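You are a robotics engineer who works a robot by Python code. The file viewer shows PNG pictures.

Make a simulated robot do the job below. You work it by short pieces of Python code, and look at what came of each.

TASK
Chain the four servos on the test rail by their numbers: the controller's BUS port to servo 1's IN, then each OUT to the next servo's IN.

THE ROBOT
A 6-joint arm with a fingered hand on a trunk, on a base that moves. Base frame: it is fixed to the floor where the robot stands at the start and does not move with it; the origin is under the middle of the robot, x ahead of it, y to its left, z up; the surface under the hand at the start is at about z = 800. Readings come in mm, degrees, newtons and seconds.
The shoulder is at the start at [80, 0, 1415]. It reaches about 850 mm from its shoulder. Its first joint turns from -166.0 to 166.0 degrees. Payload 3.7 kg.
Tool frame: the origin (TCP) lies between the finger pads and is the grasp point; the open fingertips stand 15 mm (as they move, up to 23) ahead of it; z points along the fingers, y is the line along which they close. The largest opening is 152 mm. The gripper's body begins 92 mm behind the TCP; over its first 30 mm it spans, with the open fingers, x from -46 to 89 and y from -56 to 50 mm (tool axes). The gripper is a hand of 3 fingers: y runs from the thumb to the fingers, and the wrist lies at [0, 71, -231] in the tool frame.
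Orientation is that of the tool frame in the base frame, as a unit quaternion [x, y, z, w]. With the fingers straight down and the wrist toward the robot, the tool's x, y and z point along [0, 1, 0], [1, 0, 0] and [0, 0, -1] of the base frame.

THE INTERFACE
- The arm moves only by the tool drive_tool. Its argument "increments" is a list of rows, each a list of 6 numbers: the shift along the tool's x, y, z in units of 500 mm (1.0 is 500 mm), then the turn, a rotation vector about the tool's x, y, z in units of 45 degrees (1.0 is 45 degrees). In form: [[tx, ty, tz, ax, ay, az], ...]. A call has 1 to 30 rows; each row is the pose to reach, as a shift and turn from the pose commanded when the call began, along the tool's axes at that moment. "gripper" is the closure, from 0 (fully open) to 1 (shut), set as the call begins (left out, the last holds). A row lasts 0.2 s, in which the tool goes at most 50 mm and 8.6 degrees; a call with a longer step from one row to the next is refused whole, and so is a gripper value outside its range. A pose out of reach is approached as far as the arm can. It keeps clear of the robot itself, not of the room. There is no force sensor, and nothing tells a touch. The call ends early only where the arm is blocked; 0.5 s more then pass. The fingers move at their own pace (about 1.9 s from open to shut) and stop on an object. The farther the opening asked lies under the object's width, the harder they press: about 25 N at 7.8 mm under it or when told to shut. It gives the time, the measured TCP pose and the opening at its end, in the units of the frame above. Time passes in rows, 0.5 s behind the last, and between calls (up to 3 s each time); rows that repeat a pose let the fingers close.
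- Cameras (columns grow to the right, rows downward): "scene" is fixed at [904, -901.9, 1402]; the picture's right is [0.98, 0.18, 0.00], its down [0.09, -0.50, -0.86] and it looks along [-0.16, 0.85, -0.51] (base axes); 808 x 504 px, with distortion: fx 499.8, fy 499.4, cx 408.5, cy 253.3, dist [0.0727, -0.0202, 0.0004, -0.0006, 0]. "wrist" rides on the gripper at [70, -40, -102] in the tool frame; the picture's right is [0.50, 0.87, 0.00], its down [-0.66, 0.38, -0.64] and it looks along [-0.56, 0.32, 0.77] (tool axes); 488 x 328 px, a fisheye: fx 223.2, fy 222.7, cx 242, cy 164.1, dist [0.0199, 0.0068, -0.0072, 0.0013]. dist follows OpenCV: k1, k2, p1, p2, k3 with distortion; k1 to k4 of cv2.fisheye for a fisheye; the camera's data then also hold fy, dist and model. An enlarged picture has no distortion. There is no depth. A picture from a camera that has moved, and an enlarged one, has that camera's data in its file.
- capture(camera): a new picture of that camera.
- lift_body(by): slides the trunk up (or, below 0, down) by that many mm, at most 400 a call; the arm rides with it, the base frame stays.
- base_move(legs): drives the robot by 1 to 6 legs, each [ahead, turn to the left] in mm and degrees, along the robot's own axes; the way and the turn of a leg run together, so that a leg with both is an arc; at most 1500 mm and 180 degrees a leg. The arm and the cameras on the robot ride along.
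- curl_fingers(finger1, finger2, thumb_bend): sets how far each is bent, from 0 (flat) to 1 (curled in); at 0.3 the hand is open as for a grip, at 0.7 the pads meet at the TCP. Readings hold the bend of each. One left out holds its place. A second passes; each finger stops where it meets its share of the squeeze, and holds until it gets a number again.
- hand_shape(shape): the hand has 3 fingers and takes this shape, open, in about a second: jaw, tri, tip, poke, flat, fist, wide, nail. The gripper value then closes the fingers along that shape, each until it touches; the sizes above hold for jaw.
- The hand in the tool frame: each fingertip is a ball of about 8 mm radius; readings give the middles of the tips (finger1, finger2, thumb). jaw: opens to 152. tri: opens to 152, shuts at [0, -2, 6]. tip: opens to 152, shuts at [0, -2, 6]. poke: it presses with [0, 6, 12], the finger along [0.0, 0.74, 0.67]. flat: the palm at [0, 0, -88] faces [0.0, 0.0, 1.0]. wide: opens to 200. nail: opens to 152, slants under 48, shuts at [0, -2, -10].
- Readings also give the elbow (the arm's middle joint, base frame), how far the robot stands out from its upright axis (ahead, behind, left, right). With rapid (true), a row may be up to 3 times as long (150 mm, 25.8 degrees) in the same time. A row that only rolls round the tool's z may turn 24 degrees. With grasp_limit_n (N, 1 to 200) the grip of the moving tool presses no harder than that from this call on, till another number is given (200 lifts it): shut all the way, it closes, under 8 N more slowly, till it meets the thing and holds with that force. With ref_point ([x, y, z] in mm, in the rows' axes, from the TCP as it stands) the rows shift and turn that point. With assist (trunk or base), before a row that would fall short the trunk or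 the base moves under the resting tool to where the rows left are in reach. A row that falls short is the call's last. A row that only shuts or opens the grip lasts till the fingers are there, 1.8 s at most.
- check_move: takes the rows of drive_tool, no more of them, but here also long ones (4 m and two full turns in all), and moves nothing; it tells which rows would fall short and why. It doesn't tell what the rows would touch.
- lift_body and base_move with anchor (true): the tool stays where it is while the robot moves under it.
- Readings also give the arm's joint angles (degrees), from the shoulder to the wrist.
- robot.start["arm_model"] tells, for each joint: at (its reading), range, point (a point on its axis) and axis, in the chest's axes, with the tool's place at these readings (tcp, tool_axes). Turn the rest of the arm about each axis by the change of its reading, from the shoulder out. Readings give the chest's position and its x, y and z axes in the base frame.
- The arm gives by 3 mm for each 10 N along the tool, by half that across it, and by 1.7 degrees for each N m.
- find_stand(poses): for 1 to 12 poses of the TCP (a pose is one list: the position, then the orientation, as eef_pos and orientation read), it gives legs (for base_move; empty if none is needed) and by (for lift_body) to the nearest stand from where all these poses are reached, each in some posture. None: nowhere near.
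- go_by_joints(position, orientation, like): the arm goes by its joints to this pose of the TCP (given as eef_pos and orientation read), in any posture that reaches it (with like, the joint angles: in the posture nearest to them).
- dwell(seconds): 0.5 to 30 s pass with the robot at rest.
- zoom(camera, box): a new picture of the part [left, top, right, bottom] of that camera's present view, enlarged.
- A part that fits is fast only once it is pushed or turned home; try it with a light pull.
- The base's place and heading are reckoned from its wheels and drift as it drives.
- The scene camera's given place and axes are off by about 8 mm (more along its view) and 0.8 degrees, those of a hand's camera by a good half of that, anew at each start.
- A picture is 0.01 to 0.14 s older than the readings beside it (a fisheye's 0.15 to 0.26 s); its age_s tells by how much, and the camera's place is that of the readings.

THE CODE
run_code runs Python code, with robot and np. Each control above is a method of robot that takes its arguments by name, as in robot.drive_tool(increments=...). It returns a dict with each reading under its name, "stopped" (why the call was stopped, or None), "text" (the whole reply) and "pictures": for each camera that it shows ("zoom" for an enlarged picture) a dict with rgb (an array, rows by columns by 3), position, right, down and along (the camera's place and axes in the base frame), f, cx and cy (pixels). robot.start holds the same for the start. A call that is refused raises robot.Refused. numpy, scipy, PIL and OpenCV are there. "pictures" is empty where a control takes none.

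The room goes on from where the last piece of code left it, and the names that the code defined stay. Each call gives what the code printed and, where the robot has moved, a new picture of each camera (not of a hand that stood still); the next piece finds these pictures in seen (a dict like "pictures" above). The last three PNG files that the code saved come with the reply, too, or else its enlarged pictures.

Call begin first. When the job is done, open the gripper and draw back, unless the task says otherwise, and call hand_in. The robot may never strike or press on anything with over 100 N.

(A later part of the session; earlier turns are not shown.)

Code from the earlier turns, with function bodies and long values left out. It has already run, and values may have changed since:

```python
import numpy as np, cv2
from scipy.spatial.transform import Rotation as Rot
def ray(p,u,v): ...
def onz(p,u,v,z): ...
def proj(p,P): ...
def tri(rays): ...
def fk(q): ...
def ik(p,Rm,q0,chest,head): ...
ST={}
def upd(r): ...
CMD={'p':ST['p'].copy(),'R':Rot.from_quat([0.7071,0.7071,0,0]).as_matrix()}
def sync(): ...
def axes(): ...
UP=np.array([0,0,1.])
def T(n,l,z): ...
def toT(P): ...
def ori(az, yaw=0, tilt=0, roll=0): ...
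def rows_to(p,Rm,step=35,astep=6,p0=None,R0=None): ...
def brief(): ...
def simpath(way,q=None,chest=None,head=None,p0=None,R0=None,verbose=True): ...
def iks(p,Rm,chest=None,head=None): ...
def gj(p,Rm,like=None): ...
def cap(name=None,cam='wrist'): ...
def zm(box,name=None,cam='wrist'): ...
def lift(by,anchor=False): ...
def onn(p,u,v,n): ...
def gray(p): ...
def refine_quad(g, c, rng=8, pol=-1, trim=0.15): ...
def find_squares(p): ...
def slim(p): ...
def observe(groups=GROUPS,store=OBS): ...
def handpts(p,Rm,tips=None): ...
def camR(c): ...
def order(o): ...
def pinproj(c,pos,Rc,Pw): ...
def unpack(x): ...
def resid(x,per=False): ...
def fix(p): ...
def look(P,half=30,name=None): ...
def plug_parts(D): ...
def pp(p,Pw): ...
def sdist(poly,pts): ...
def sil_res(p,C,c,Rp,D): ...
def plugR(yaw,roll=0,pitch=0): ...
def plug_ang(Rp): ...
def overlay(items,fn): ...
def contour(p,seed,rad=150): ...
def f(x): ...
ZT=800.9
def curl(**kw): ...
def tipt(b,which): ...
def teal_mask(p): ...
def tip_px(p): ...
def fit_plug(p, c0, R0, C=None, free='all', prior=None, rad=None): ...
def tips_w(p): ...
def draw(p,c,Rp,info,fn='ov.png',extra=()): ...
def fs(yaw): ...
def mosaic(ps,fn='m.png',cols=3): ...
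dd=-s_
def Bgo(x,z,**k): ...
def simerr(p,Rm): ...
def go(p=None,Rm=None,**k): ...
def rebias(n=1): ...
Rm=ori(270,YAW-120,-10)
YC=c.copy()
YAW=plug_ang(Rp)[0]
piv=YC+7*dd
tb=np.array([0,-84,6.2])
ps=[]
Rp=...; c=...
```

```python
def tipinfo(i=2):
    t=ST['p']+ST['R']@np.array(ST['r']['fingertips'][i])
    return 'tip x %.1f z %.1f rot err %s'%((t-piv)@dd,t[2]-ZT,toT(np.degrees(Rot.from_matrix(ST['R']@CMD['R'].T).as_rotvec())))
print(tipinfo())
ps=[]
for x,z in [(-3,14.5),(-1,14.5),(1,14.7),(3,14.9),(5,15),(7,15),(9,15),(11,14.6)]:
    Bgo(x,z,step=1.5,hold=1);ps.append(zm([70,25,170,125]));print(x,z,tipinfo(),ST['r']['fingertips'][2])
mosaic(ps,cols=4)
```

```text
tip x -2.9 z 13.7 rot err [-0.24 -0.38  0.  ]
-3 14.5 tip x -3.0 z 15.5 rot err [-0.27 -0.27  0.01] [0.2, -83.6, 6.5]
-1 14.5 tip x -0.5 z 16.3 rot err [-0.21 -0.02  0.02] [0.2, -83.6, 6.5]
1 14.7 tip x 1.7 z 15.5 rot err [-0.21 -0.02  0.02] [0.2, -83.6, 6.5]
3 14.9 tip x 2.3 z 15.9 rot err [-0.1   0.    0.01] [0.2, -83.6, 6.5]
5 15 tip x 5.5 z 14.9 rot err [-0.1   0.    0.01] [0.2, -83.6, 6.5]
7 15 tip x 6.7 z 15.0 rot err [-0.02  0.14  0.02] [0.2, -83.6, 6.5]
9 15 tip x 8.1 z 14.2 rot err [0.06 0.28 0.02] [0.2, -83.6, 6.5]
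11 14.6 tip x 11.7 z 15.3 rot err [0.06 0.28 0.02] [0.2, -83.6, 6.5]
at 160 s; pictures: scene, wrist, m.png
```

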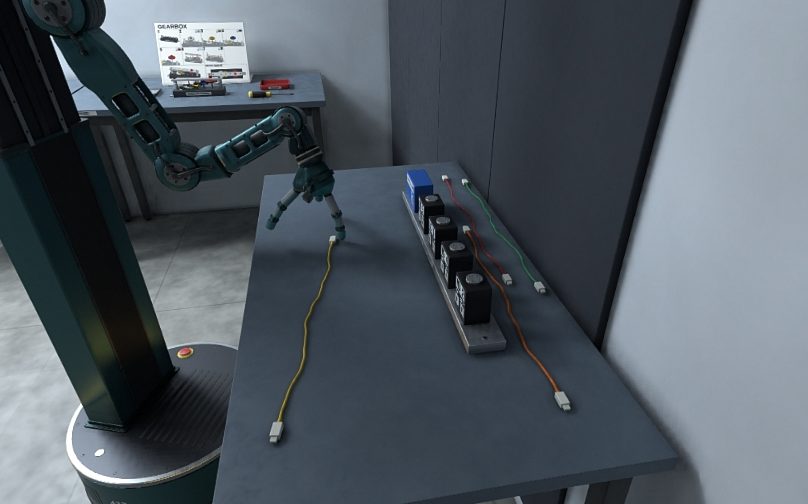

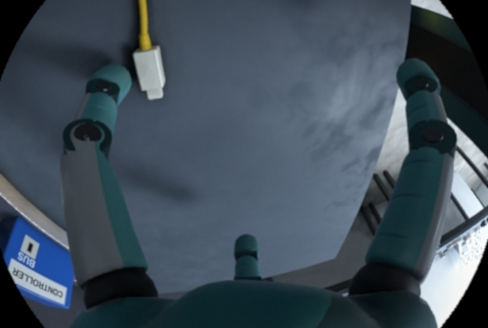

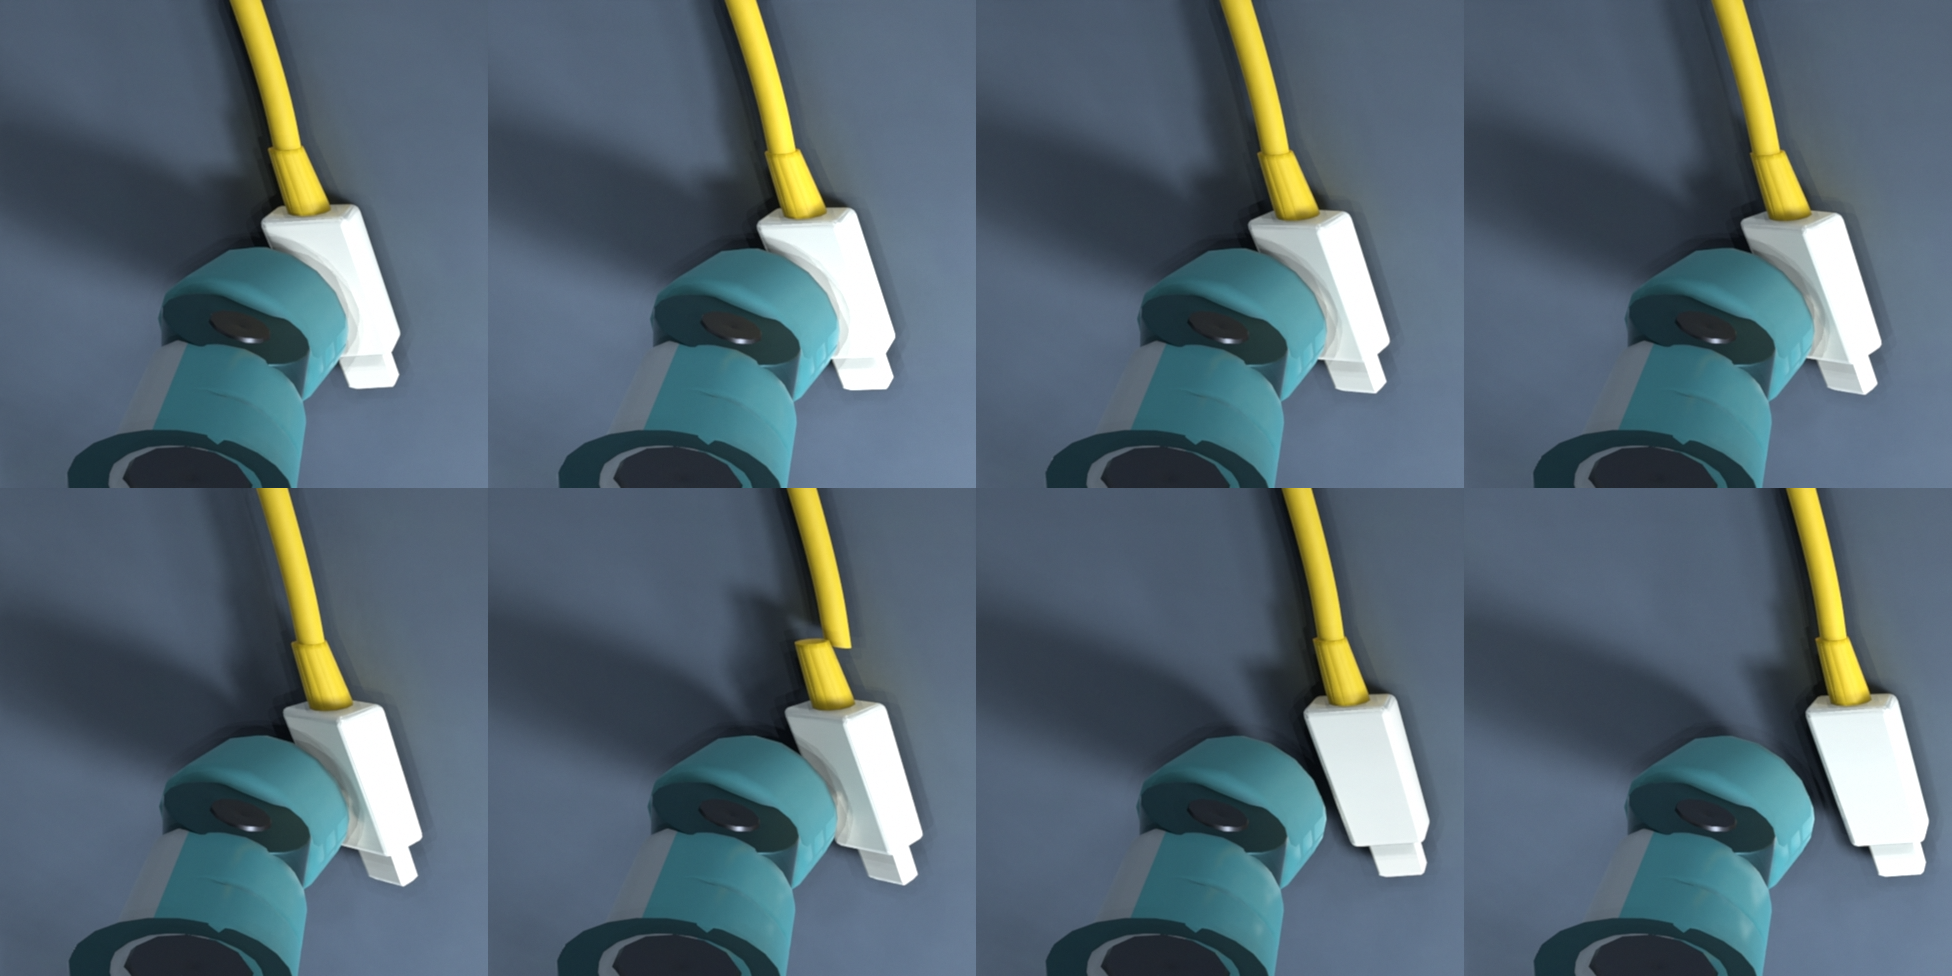

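```python
prev=(YC.copy(),plugR(YAW))
for i,p0 in enumerate(ps):
    p=fix(p0);best=None
    for roll in (0,15,30):
        c,Rp,info=fit_plug(p,YC+dd*roll*0.12+UP*roll*0.08,plugR(YAW,roll),prior=[10,10,2,20,20,20])
        if best is None or info['med']<best[2]['med']:best=(c,Rp,info)
    c,Rp,info=best
    tip=p['tcp']+p['Rt']@np.array([0,-84,6.2]);tl=(tip-c)@Rp
    edge=c+Rp@np.array([0,-7,-5])
    print(i,plug_ang(Rp),'tip in plug',tl,'pivot x,z',round((edge-piv)@dd,1),round(edge[2]-ZT,1),info['med'],info['inl'])
```

```text
0 [79.09  0.59 -0.25] tip in plug [ 1.58 -5.57 12.09] pivot x,z -1.2 -1.3 0.029 0.99
1 [78.88  4.04 -0.83] tip in plug [ 1.29 -6.84 11.08] pivot x,z -1.0 0.5 0.021 1.0
2 [79.21 18.91  0.25] tip in plug [ 1.28 -4.5  10.94] pivot x,z -0.6 -0.2 0.026 1.0
3 [79.1  26.35  0.13] tip in plug [ 0.58 -1.12 11.21] pivot x,z 0.8 -1.0 0.021 1.0
4 [79.16 33.39 -0.3 ] tip in plug [ 1.68 -5.67 10.7 ] pivot x,z -1.6 1.3 0.023 1.0
5 [79.18 30.7   0.27] tip in plug [-0.52 -5.1  12.3 ] pivot x,z -0.0 -0.6 0.026 1.0
6 [79.16 -0.1  -0.52] tip in plug [  1.11 -15.87   9.1 ] pivot x,z -0.3 0.3 0.022 1.0
7 [79.24 -0.26 -0.6 ] tip in plug [  1.51 -19.3    9.86] pivot x,z -0.1 0.6 0.022 1.0
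at 160 s; pictures: none, as the robot has not moved
```

```python
def path(pts,**kw):
    # pts: list of (p,R); one row each
    rows=[]
    for p,Rm in pts:
        rows.append(list(np.r_[CMD['R'].T@(p-CMD['p'])/500,np.degrees(Rot.from_matrix(CMD['R'].T@Rm).as_rotvec())/45]))
    r=upd(robot.drive_tool(increments=rows,**kw));CMD['p']=np.array(pts[-1][0],float);CMD['R']=pts[-1][1]
    if r['stopped'] or 'short' in r['text']:
        print(r['text']);sync();raise RuntimeError('stopped')
    return r
Bgo(11,22,step=4);Bgo(-4.5,22,step=6,hold=1)
pts=[(-4.5,18),(-4.5,14),(-4.5,13),(0,13.5),(4.5,13.8),(9,13.3),(13,12),(17,10.5),(20,10.5)]
path([(piv+dd*x+UP*z-Rm@tb,Rm) for x,z in pts])
a=zm([70,25,170,125]);print(tipinfo());robot.dwell(seconds=1);b=zm([70,25,170,125])
mosaic([a,b,zm([315,220,355,250],cam='scene')])
```

```text
tip x 20.1 z 9.4 rot err [0.06 0.28 0.02]
at 165 s; pictures: scene, wrist
```

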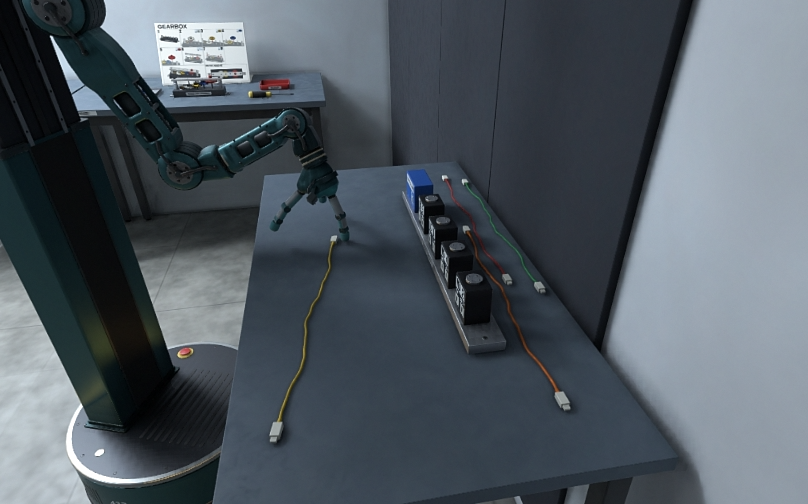

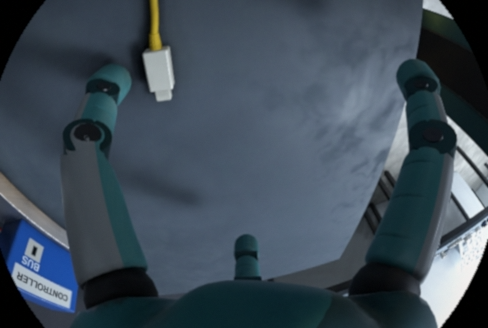

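```python
def fit_table(p,c0,yaw0):
    best=[]
    for roll,zc in((0,5),(90,7)):
        cc=np.array([c0[0],c0[1],ZT+zc])
        C=contour(p,pp(p,cc[None])[0],25*p['f']/np.linalg.norm(cc-p['position']))
        cc=onz(p,*C.mean(0),ZT+zc)
        best.append(fit_plug(p,cc,plugR(yaw0,roll),C=C,prior=[30,30,1,3,3,60])+(roll,))
    best.sort(key=lambda b:b[2]['med']/max(b[2]['inl'],0.1))
    c,Rp,info,roll=best[0];print('plug',toT(c),plug_ang(Rp),'fit',info['med'],info['inl'],'alt',best[1][2]['med'],best[1][2]['inl'])
    return c,Rp,info,roll
p=look(YC,30);c,Rp,info,roll=fit_table(p,YC,YAW);print((c-YC)@dd)
mosaic([a,b,p])
```

```text
plug [ 513.45 -112.88  805.8 ] [78.3  -0.43 -0.34] fit 0.028 1.0 alt 0.085 0.71
3.3485724997401096
at 165 s; pictures: m.png
```

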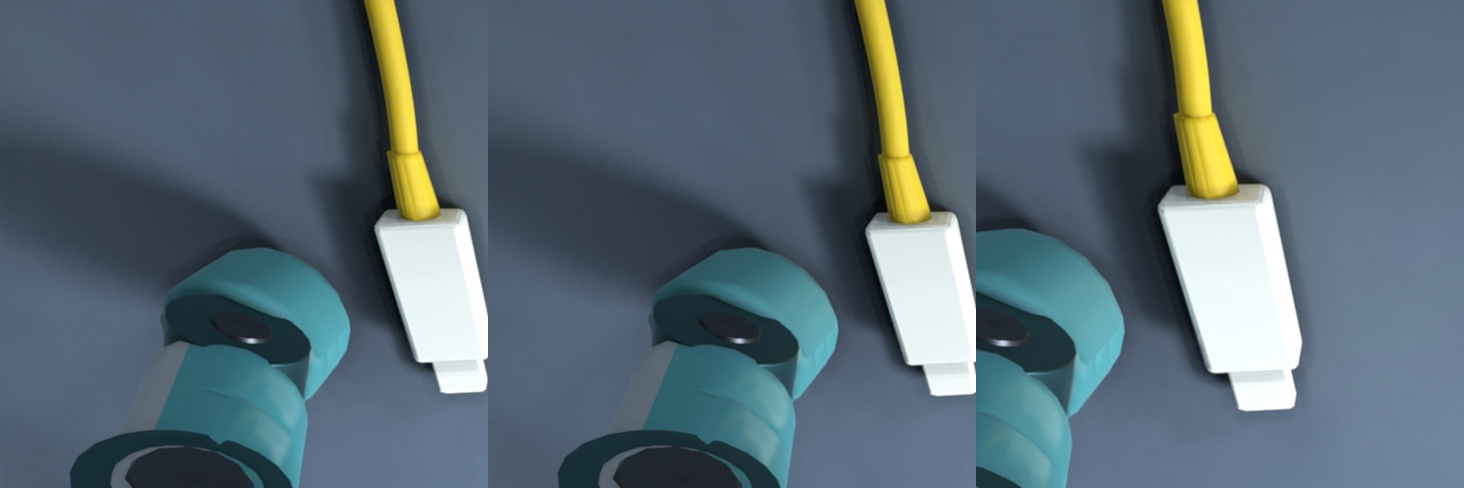

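```python
YC=c.copy();YC[2]=ZT+5;YAW=plug_ang(Rp)[0];piv=YC+7*dd;piv[2]=ZT
def rollfit(p0,rolls=(0,25,50,70,90)):
    p=fix(p0);best=None;C=None
    for roll in rolls:
        Rr=plugR(YAW,roll);cc=piv-Rr@np.array([0,-7,-5])
        c,Rp,info=fit_plug(p,cc,Rr,prior=[10,10,1.5,20,20,20])
        if best is None or info['med']/info['inl']<best[2]['med']/best[2]['inl']:best=(c,Rp,info)
    c,Rp,info=best
    tip=p['tcp']+p['Rt']@np.array(ST['r']['fingertips'][2]);edge=c+Rp@np.array([0,-7,-5])
    print('   ',plug_ang(Rp),'tip in plug',(tip-c)@Rp,'pivot x,z',round((edge-piv)@dd,1),round(edge[2]-ZT,1),info['med'],info['inl'])
Bgo(18,23,step=5);Bgo(-4.5,22,step=8,hold=1)
ps=[]
for seg in ([(-4.5,18),(-4.5,14),(-4.5,13),(0,13.5),(3,13.8)],[(7,13.6)],[(10,13)],[(13,12)]):
    path([(piv+dd*x+UP*z-Rm@tb,Rm) for x,z in seg]);ps.append(zm([70,25,170,125]));print(tipinfo());rollfit(ps[-1])
mosaic(ps,cols=4)
```

```text
tip x 4.9 z 15.6 rot err [-0.3  -0.16  0.02]
    [78.47 28.27  0.08] tip in plug [ 0.64 -3.29 11.58] pivot x,z 0.3 -0.8 0.028 1.0
tip x 9.3 z 15.1 rot err [-0.13  0.12  0.02]
    [78.28 38.85 -0.39] tip in plug [-0.38 -3.09 12.82] pivot x,z 1.2 -1.2 0.038 0.79
tip x 11.3 z 14.3 rot err [-0.02  0.14  0.02]
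    [77.95 74.72 -0.95] tip in plug [-6.95 19.47 16.68] pivot x,z -2.4 -17.1 0.063 0.63
tip x 13.4 z 13.1 rot err [ 0.09  0.18 -0.08]
    [78.   12.41  0.1 ] tip in plug [  1.35 -15.09  11.52] pivot x,z 2.0 -1.3 0.041 1.0
at 170 s; pictures: scene, wrist, m.png
```

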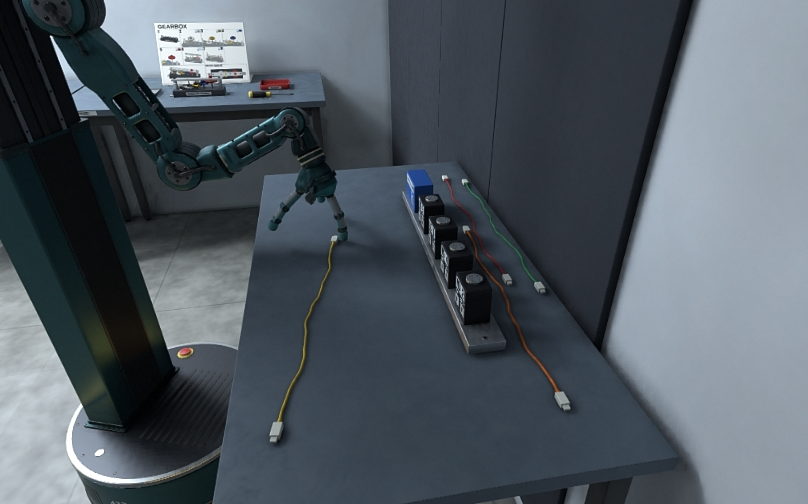

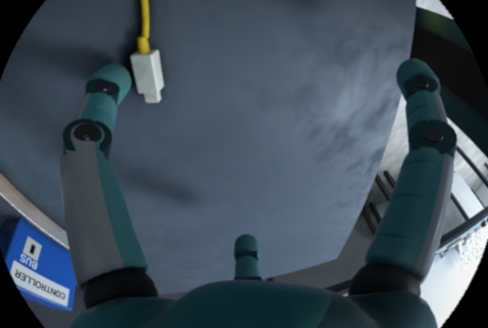

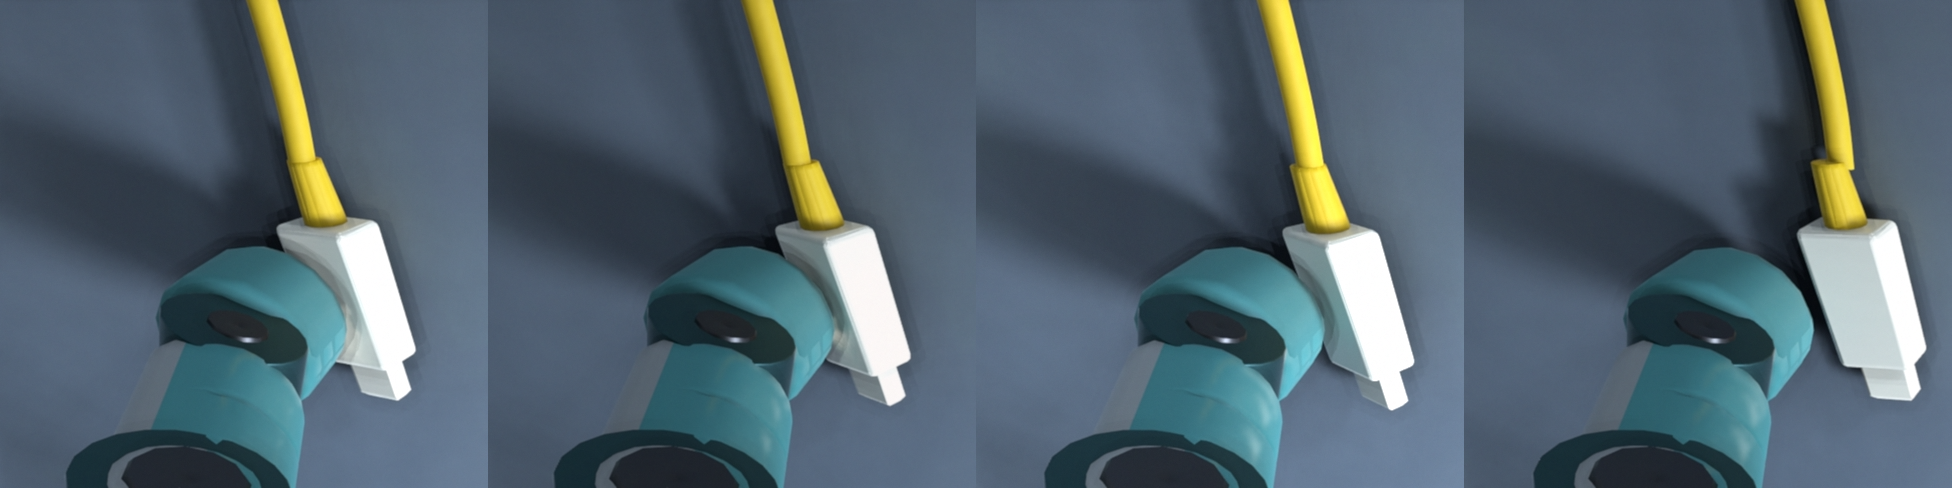

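```python
Bgo(17,23,step=5,hold=1)
p=look(YC,30);c,Rp,info,roll=fit_table(p,YC,YAW)
YC=c.copy();YC[2]=ZT+5;YAW=plug_ang(Rp)[0];piv=YC+7*dd;piv[2]=ZT
Bgo(-5,22,step=8,hold=1)
ps=[]
for seg in ([(-5,18),(-5,14),(-5,12.5),(-2,13),(1,13),(4,12.7),(6.5,11.8)],[(8.5,10.5),(10,9.3)],[(11.5,8.2),(13,7.5)],[(15,7.5)]):
    path([(piv+dd*x+UP*z-Rm@tb,Rm) for x,z in seg]);ps.append(zm([70,25,170,125]));print(tipinfo());rollfit(ps[-1])
mosaic(ps,cols=4)
```

```text
plug [ 515.11 -112.99  804.77] [77.38 -0.13 -0.37] fit 0.023 1.0 alt 0.053 0.72
tip x 9.8 z 14.0 rot err [-0.21 -0.03  0.11]
    [78.86 60.18  7.69] tip in plug [ 0.86  5.03 16.13] pivot x,z -2.5 -6.8 0.222 0.52
tip x 10.0 z 8.3 rot err [ 0.06  0.29 -0.07]
    [79.12 -0.6  -0.47] tip in plug [  0.07 -19.99   3.45] pivot x,z -2.9 -0.3 0.037 0.98
tip x 13.6 z 8.8 rot err [-0.02  0.15 -0.08]
    [79.34 -0.36 -0.26] tip in plug [  0.34 -23.33   3.03] pivot x,z -2.7 0.6 0.032 0.99
tip x 17.1 z 7.1 rot err [ 0.06  0.29 -0.07]
    [79.23 -0.49 -0.48] tip in plug [  0.14 -27.53   1.96] pivot x,z -3.4 -0.1 0.048 1.0
at 176 s; pictures: scene, wrist, m.png
```

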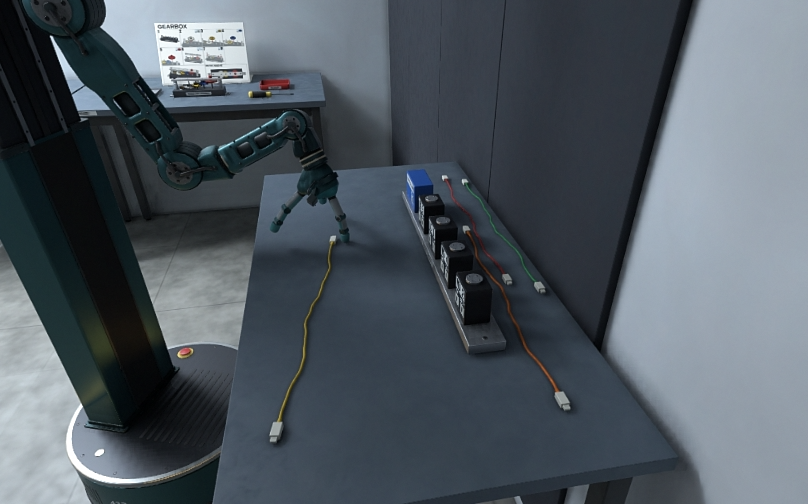

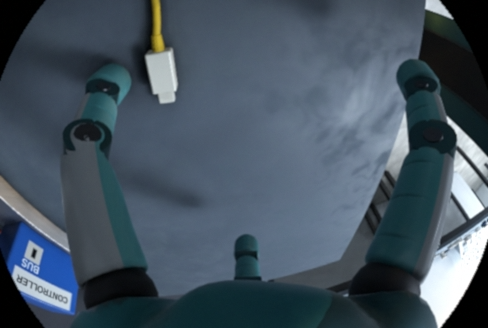

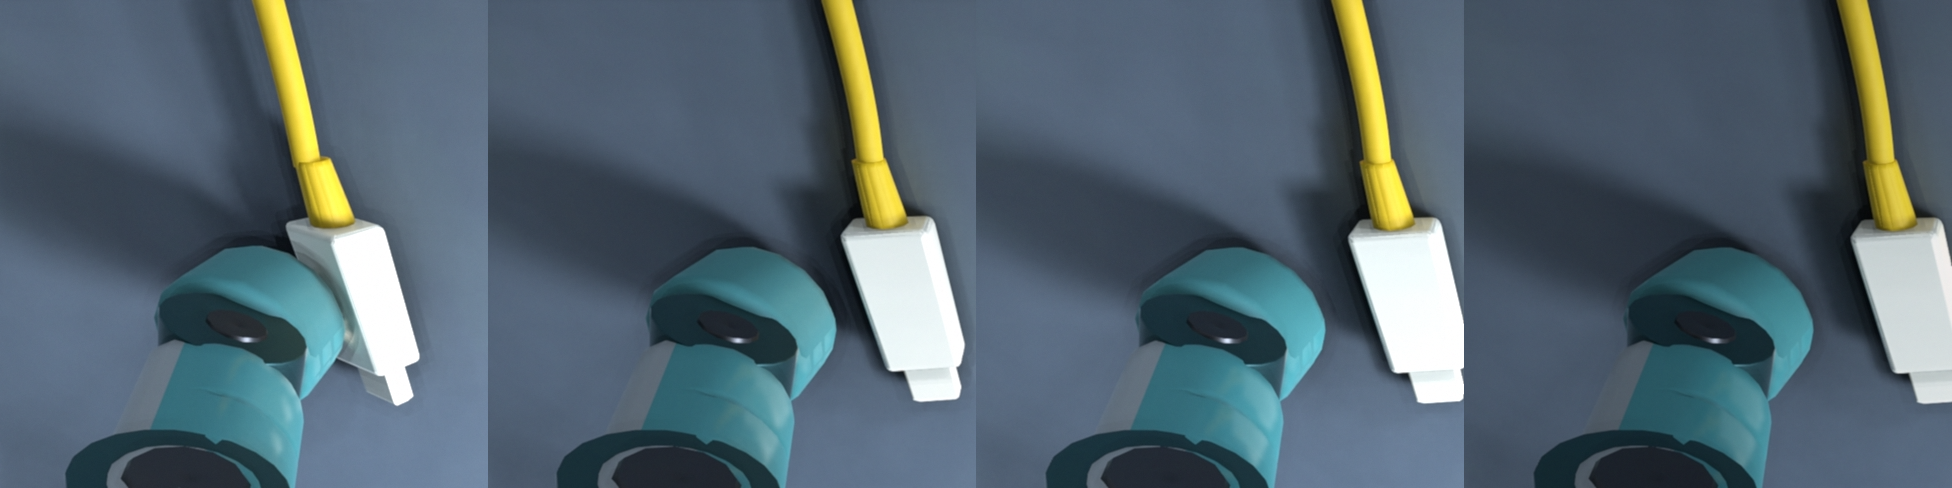

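```python
Bgo(30,12,step=8,hold=1)
for z in (9,8,7,6,5,4,3):
    Bgo(30,z,step=1.5,hold=1);print(z,tipinfo(),ST['r']['fingertips'][2])
a=zm([320,220,370,254],cam='scene')
Bgo(30,60,step=12)
curl(finger1=0.6,finger2=0.05,thumb_bend=0.6);curl(finger1=0.655,thumb_bend=0.655)
mid=(tipt(.655,'f1')+tipt(.655,'th'))/2
Rm=ori(150,-10,0)
simpath([(T(600,-250,900)-Rm@mid,Rm)])
```

```text
9 tip x 29.0 z 8.1 rot err [ 0.06  0.29 -0.07] [0.2, -83.9, 6.3]
8 tip x 29.9 z 8.0 rot err [ 0.06  0.29 -0.07] [0.2, -83.9, 6.3]
7 tip x 30.0 z 7.3 rot err [-0.02  0.15 -0.08] [0.2, -83.9, 6.3]
6 tip x 30.2 z 7.3 rot err [-0.08 -0.11  0.01] [0.2, -83.9, 6.3]
5 tip x 30.2 z 5.6 rot err [-0.17 -0.14  0.17] [0.2, -83.9, 6.3]
4 tip x 30.4 z 5.9 rot err [-0.35 -0.42  0.1 ] [0.2, -83.9, 6.3]
3 tip x 30.1 z 5.4 rot err [-0.32 -0.53  0.09] [-0.6, -82.9, 6.9]
tips [[35.6, 21.5, 12.3], [-96.5, 56.0, -11.3], [0.0, -44.6, 14.4]] [0.51, 0.05, 0.34]
tips [[15.2, 8.7, 7.0], [-96.5, 56.0, -11.3], [-0.3, -19.1, 5.5]] [0.65, 0.05, 0.65]
  sim [ 608.26 -251.46  906.3 ] q [ -5.59  68.31   0.    13.51 -36.28 -95.9  -65.39] worst 12.5 jump 26
at 184 s; pictures: scene, wrist, 348_zoom.png
```

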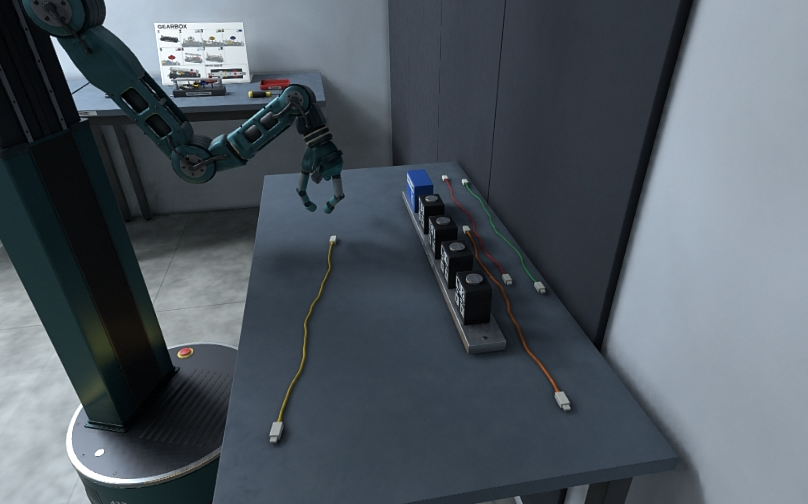

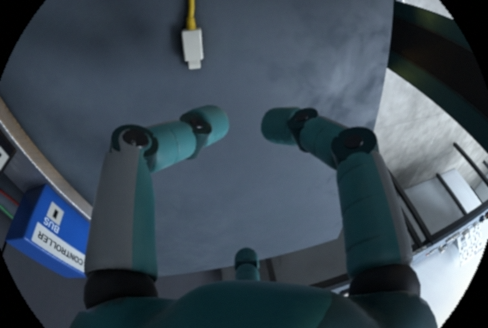

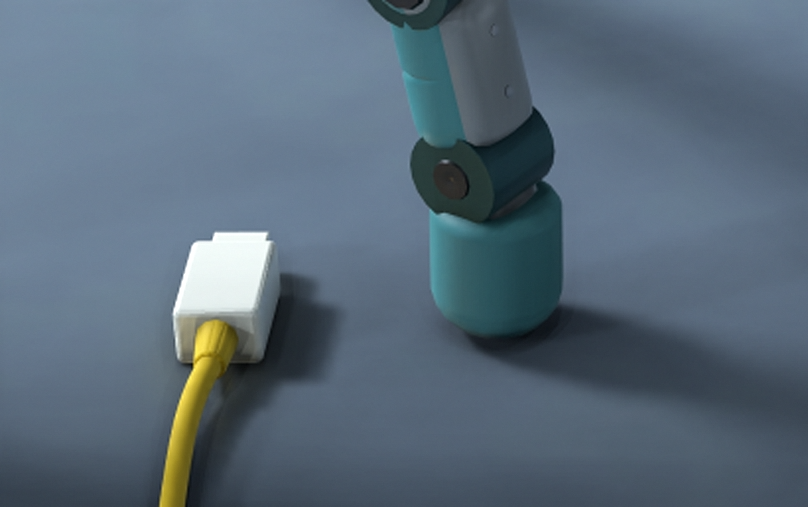

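```python
p=look(YC,30);c,Rp,info,roll=fit_table(p,YC,YAW)
YC=c.copy();YC[2]=ZT+5;YAW=plug_ang(Rp)[0];f_,s_=fs(YAW);dd=-s_;piv=YC+7*dd;piv[2]=ZT
tb=np.array([0,-18.6,5.9]);ta=np.array([15.2,8.7,6.7])
def hp(x,z,roll,tilt=10):
    Rr=ori(150,YAW,tilt,roll);return piv+dd*x+UP*z-Rr@tb,Rr
def both():
    t=ST['p']+np.array(ST['r']['fingertips'])@ST['R'].T
    return 'B(%.1f,%.1f) A(%.1f,%.1f)'%((t[2]-piv)@dd,t[2,2]-ZT,(t[0]-piv)@dd,t[0,2]-ZT)
go(*hp(-4.5,50,-8),quiet=True);go(*hp(-4.5,24,-8),step=10,hold=2);print(both())
p=look(YC,30);c,Rp,info,roll=fit_table(p,YC,YAW);draw(p,c,Rp,info)
ps=[]
for seg in ([(-4.5,19,-8),(-4.5,14.5,-8),(-2,14.7,-8),(1,15,-8)],[(3.5,15,-8)],[(6,14.7,-8)]):
    path([hp(*a) for a in seg]);ps.append(zm([195,70,295,170]));print(both());rollfit(ps[-1])
mosaic(ps,cols=4)
```

```text
plug [ 511.66 -114.67  805.65] [79.25  0.34  0.2 ] fit 0.02 1.0 alt 0.067 0.73
tcp(T) [ 499.36 -103.58  830.5 ] err [0.41 0.39 0.49] 0.18 deg q [ -11.3    8.9    0.   106.3  -11.   -73.1 -146.9] open 16.5
B(-4.8,24.2) A(-35.0,19.2)
plug [ 511.27 -113.55  804.54] [79.03 -0.18 -0.32] fit 0.023 0.99 alt 0.107 0.82
B(5.9,13.1) A(-29.8,10.3)
    [79.25 36.33  0.14] tip in plug [-3.01 -1.12 14.38] pivot x,z -0.9 -6.0 0.018 0.95
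B(3.5,13.4) A(-26.6,8.7)
    [81.14  0.07 -0.48] tip in plug [ -2.98 -15.28  10.12] pivot x,z -4.9 -1.8 0.025 0.98
B(7.1,13.5) A(-23.0,8.8)
    [79.81 -0.38 -0.75] tip in plug [ -2.58 -16.43   9.41] pivot x,z -2.3 -1.0 0.035 0.82
at 189 s; pictures: scene, wrist, ov.png, m.png
```

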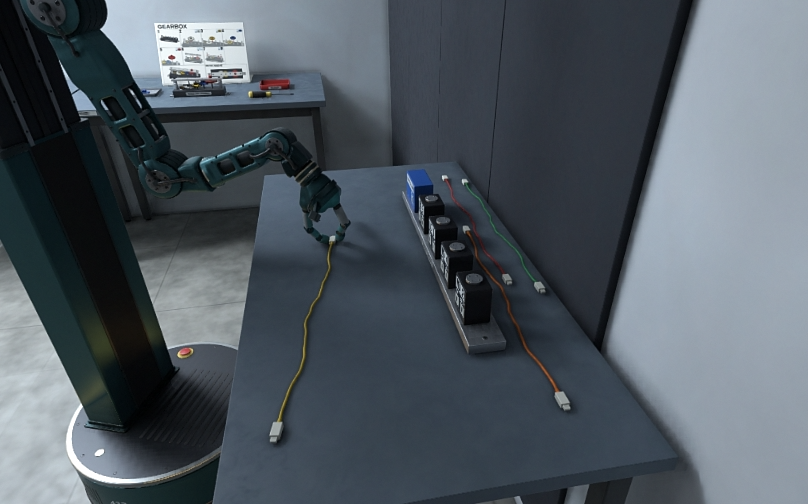

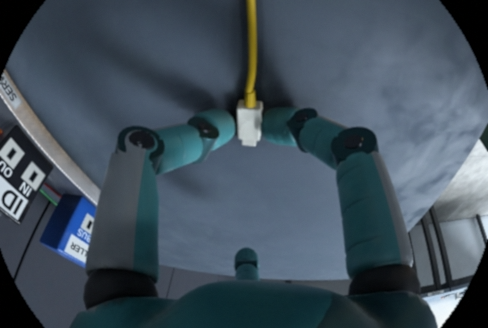

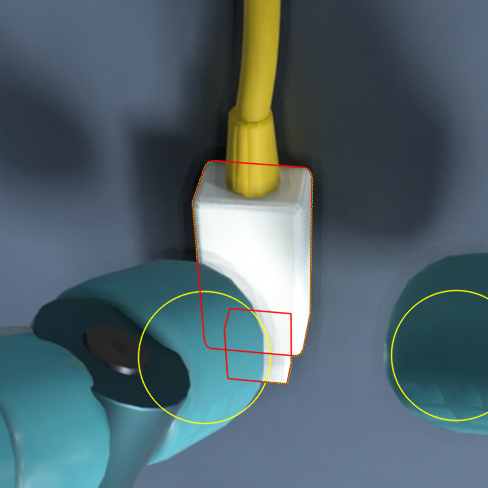

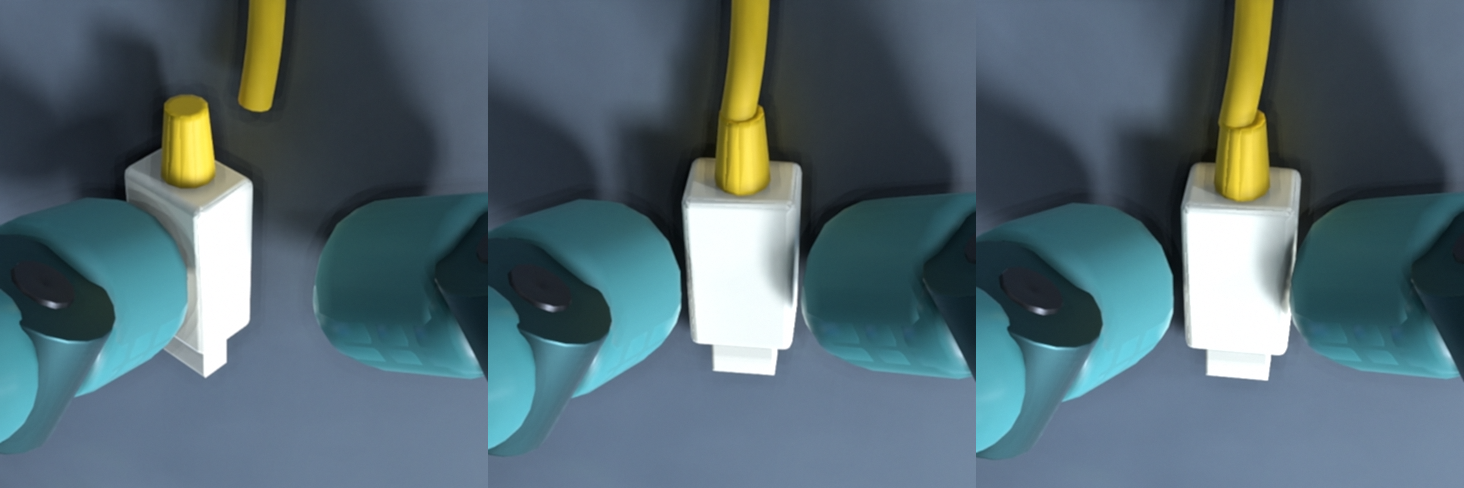

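```python
def rollfit(p0,rolls=(0,25,50,70,90),verbose=True):
    p=fix(p0);best=None
    C=contour(p,pp(p,(piv+UP*8)[None])[0],20*p['f']/np.linalg.norm(piv-p['position']))
    for roll in rolls:
        Rr=plugR(YAW,roll);cc=piv-Rr@np.array([0,-7,-5]);cc=onz(p,*C.mean(0),cc[2])
        c,Rp,info=fit_plug(p,cc,Rr,C=C,prior=[10,10,0.7,20,20,20])
        sc=info['med']/info['inl']**2+0.01*abs(c[2]-cc[2])
        if best is None or sc<best[3]:best=(c,Rp,info,sc)
    c,Rp,info,_=best
    t=p['tcp']+np.array(ST['r']['fingertips'])@p['Rt'].T;edge=c+Rp@np.array([0,-7,-5])
    if verbose:print('   ',plug_ang(Rp),'B',((t[2]-c)@Rp).round(1),'A',((t[0]-c)@Rp).round(1),'pivot',round((edge-piv)@dd,1),round(edge[2]-ZT,1),info['med'],info['inl'])
    return c,Rp,info
curl(finger1=0.64,thumb_bend=0.64)
go(*hp(4,30,-8),step=5,quiet=True);curl(finger1=0.665,thumb_bend=0.66)
tb=np.array(ST['r']['fingertips'][2]);tb[0]=0
go(*hp(2,28,-14),step=5,hold=1)
p=look(YC,30);c,Rp,info,roll=fit_table(p,YC,YAW)
YC=c.copy();YC[2]=ZT+5;YAW=plug_ang(Rp)[0];f_,s_=fs(YAW);dd=-s_;piv=YC+7*dd+1.5*f_;piv[2]=ZT
go(*hp(-4,23,-14),step=5,hold=1,quiet=True);print(both())
ps=[]
for a in [(-4,18.5,-14),(-4,16.7,-14),(-2,16.7,-14),(0,16.7,-14),(2,16.5,-14),(3.5,16.2,-13),(5,15.8,-12),(6.5,15.3,-11)]:
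    path([hp(*a)]);ps.append(zm([195,70,295,170]));print(a,both());c,Rp,info=rollfit(ps[-1])
    if plug_ang(Rp)[1]>37:break
mosaic(ps,cols=4)
```

```text
tips [[16.3, 9.8, 6.4], [-98.0, 56.6, -10.8], [0.2, -20.2, 5.0]] [0.64, 0.05, 0.64]
tips [[13.8, 8.0, 6.4], [-98.0, 56.6, -10.8], [0.2, -16.4, 6.0]] [0.66, 0.05, 0.66]
tcp(T) [ 504.98 -106.48  832.1 ] err [-1.56  0.05 -0.48] 0.51 deg q [ -11.     6.1    0.   107.9  -11.3  -66.2 -145.9] open 12.6
plug [ 508.16 -111.89  803.64] [79.26 -1.92 -0.48] fit 0.016 0.98 alt 0.083 0.78
B(-3.9,22.4) A(-31.0,15.5)
(-4, 18.5, -14) B(-3.2,19.2) A(-30.3,12.3)
    [79.09  0.16 -0.52] B [ 1.2 -0.9 17.2] A [ 1.5 26.1 10.2] pivot 2.8 -3.0 0.022 1.0
(-4, 16.7, -14) B(-3.5,20.4) A(-30.6,12.6)
    [79.18  0.04 -0.74] B [ 0.3 -2.4 16.1] A [ 0.6 24.7  8.4] pivot 1.1 -0.8 0.021 1.0
(-2, 16.7, -14) B(-3.2,19.6) A(-28.8,13.2)
    [79.11  0.07 -0.68] B [ 2.  -1.  15.7] A [ 0.8 24.6  9.2] pivot 2.8 -1.0 0.025 1.0
(0, 16.7, -14) B(2.2,16.0) A(-26.3,9.9)
    [79.05 -0.42 -0.27] B [ 2.4 -7.5 11.1] A [ 2.9 21.   5.2] pivot 1.8 -0.1 0.026 0.99
(2, 16.5, -14) B(4.4,14.7) A(-24.4,8.2)
    [78.41 -0.04 -0.3 ] B [ -3.  -14.   11.3] A [-2.8 14.8  4.9] pivot -2.6 -1.6 0.034 0.84
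(3.5, 16.2, -13) B(3.7,15.6) A(-23.0,9.2)
    [77.34  0.48 -0.2 ] B [ -0.5 -13.6  12.5] A [-2.  13.   5.9] pivot -3.0 -1.8 0.028 0.9
(5, 15.8, -12) B(5.5,15.2) A(-21.3,9.3)
    [76.85  0.4  -0.45] B [ -0.1 -12.9  10.5] A [-1.8 13.8  4.3] pivot -0.5 -0.2 0.027 0.91
(6.5, 15.3, -11) B(7.1,15.7) A(-19.9,10.3)
    [75.88  0.12 -0.51] B [  0.3 -13.6  11. ] A [-1.8 13.2  5.5] pivot 0.4 -0.3 0.033 0.88
at 198 s; pictures: scene, wrist, m.png
```

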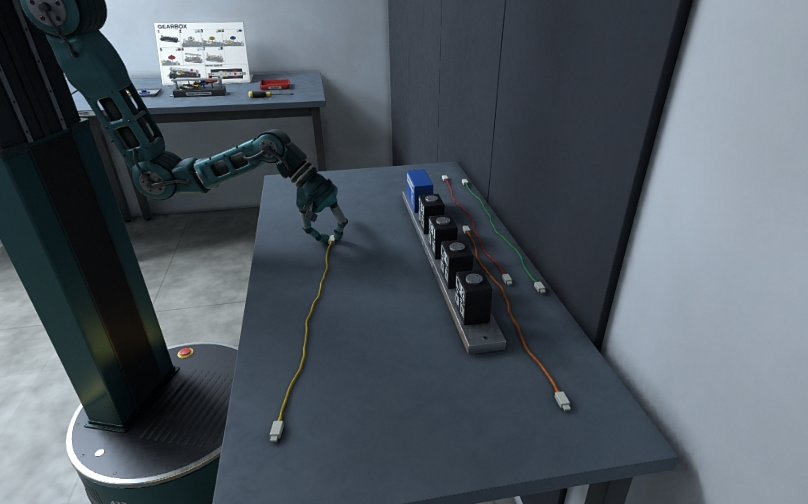

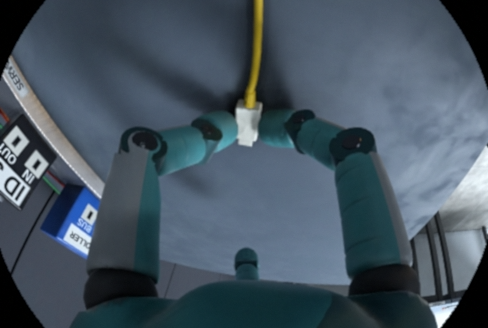

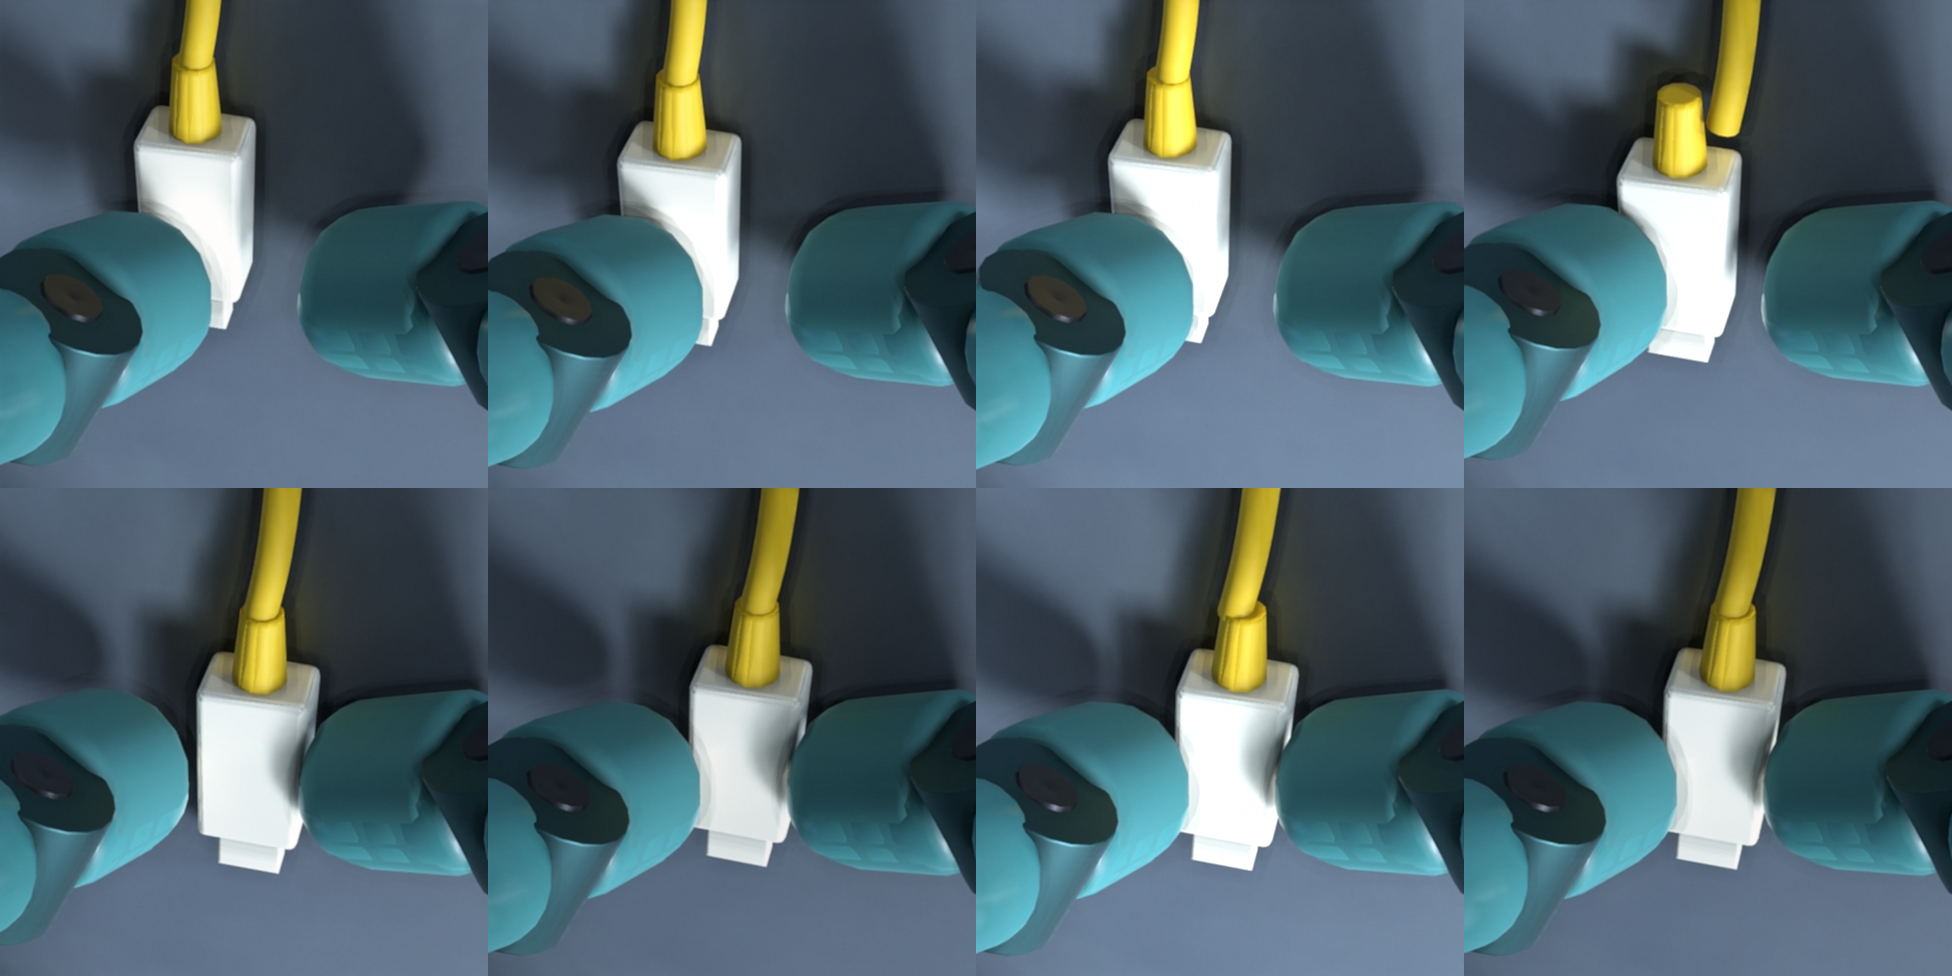

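```python
curl(finger1=0.63,thumb_bend=0.63)
go(*hp(6,70,-5),step=10,quiet=True)
upd(robot.hand_shape(shape='jaw'));upd(robot.dwell(seconds=1));curl(finger1=0.15,finger2=0.15)
def relocate(verbose=True):
    global YC,YAW,piv,dd,f_,s_
    p=look(YC,32);c,Rp,info,roll=fit_table(p,YC,YAW)
    YC=c.copy();YC[2]=ZT+(5 if roll==0 else 7);YAW=plug_ang(Rp)[0];f_,s_=fs(YAW);dd=SIDE*s_;piv=YC+7*dd;piv[2]=ZT
    return p,roll
SIDE=-1
relocate()
tb=np.array([0,-84,6.2]);Rm=ori(270,YAW-120,-10)
Bgo(-4,70);Bgo(14,24,step=15,hold=1);relocate()
Bgo(-4,22,step=8,hold=1);print(tipinfo())
path([(piv+dd*x+UP*z-Rm@tb,Rm) for x,z in [(-4,17),(-4,13.5),(-4,13.5),(21,13.5),(30,13.5)]])
print(tipinfo());p,roll=relocate();mosaic([p])
```

```text
tips [[18.7, 11.0, 6.3], [-98.0, 56.6, -10.8], [-0.4, -21.4, 5.4]] [0.63, 0.05, 0.62]
tips [[87.7, 51.2, -3.0], [-88.1, 52.1, -2.9], [-0.4, -83.8, 6.2]] [0.15, 0.16, 0.25]
plug [ 510.12 -110.78  805.55] [76.05 -0.07 -0.52] fit 0.022 1.0 alt 0.097 0.79
plug [ 509.94 -110.01  805.72] [75.95 -0.26 -0.31] fit 0.028 0.99 alt 0.062 0.73
tip x -4.3 z 21.9 rot err [0.17 0.19 0.13]
tip x 29.5 z 14.0 rot err [0.28 0.21 0.12]
plug [ 508.68 -109.6   806.65] [75.84 -0.15 -0.07] fit 0.021 1.0 alt 0.054 0.73
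at 209 s; pictures: scene, wrist, m.png
```

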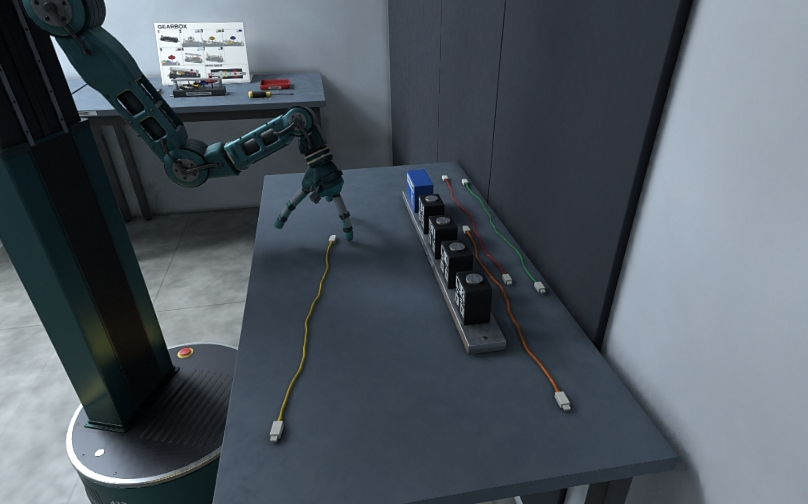

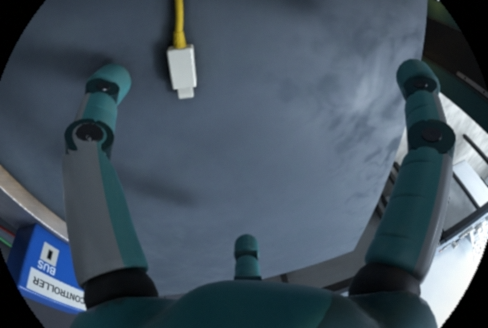

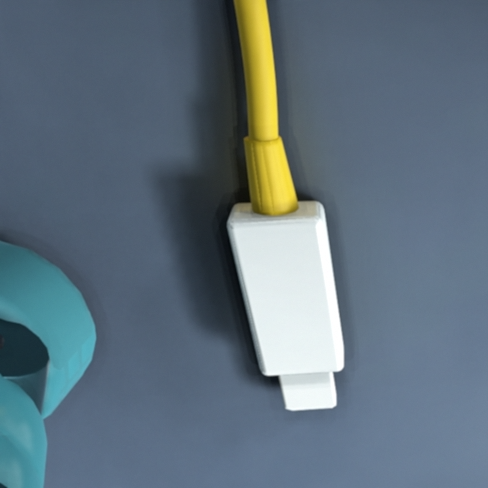

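```python
Bgo(30,70,step=15)
Rm=ori(150,YAW,0)
upd(robot.hand_shape(shape='nail'))
go(T(570,-150,ZT+40),Rm,gripper=0.8,hold=6);print(ST['r']['fingertips'])
a=zm([330,190,410,250],cam='scene');b=zm([170,60,330,220])
for z in (12,8,6,4,3,2,1,0,-1,-2):
    go(T(570,-150,ZT+z),Rm,step=8,hold=1,quiet=True);tp=np.array(ST['r']['fingertips'])
    print(z,toT(ST['p']-CMD['p']),(ST['p']+tp@ST['R'].T)[:,2]-ZT,tp[2])
    if (ST['p']-CMD['p'])[2]>2.5:break
c_=zm([330,210,410,270],cam='scene')
go(T(570,-150,ZT+40),Rm,step=10)
mosaic([a,b,c_]);cap()
```

```text
tcp(T) [ 570.63 -149.65  841.2 ] err [0.63 0.35 0.3 ] 0.29 deg q [ -12.8   28.4    0.    80.1  -22.4  -75.3 -145.7] open 32.5
[[19.2, 11.2, -11.2], [-18.6, 11.2, -11.2], [0.1, -28.3, -8.7]]
12 [ 0.98 -1.19 -0.7 ] [20.94 21.07 21.  ] [  1.  -22.8  -9.8]
8 [0.5 0.3 0. ] [17.69 17.7  17.71] [  1.  -22.8  -9.8]
6 [ 1.01 -0.56 -0.8 ] [14.84 14.97 14.9 ] [  1.  -22.8  -9.8]
4 [ 0.27 -0.26 -1.6 ] [12.04 12.17 12.1 ] [  1.  -22.8  -9.8]
3 [ 0.31 -1.24  0.  ] [12.64 12.77 12.7 ] [  1.  -22.8  -9.8]
2 [ 0.94  0.34 -1.2 ] [10.44 10.57 10.5 ] [  1.  -22.8  -9.8]
1 [ 1.05  0.08 -0.2 ] [10.44 10.57 10.5 ] [  1.  -22.8  -9.8]
0 [1.05 0.08 0.9 ] [10.54 10.67 10.6 ] [  1.  -22.8  -9.8]
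-1 [ 1.13 -0.28  0.  ] [8.64 8.77 8.7 ] [  1.  -22.8  -9.8]
-2 [ 0.44 -0.11  1.  ] [8.64 8.77 8.7 ] [  1.  -22.8  -9.8]
tcp(T) [ 569.59 -150.09  840.3 ] err [-0.41 -0.09 -0.6 ] 0.22 deg q [ -12.8   28.1    0.    80.6  -22.4  -75.5 -145.7] open 31.2
at 221 s; pictures: scene, wrist
```

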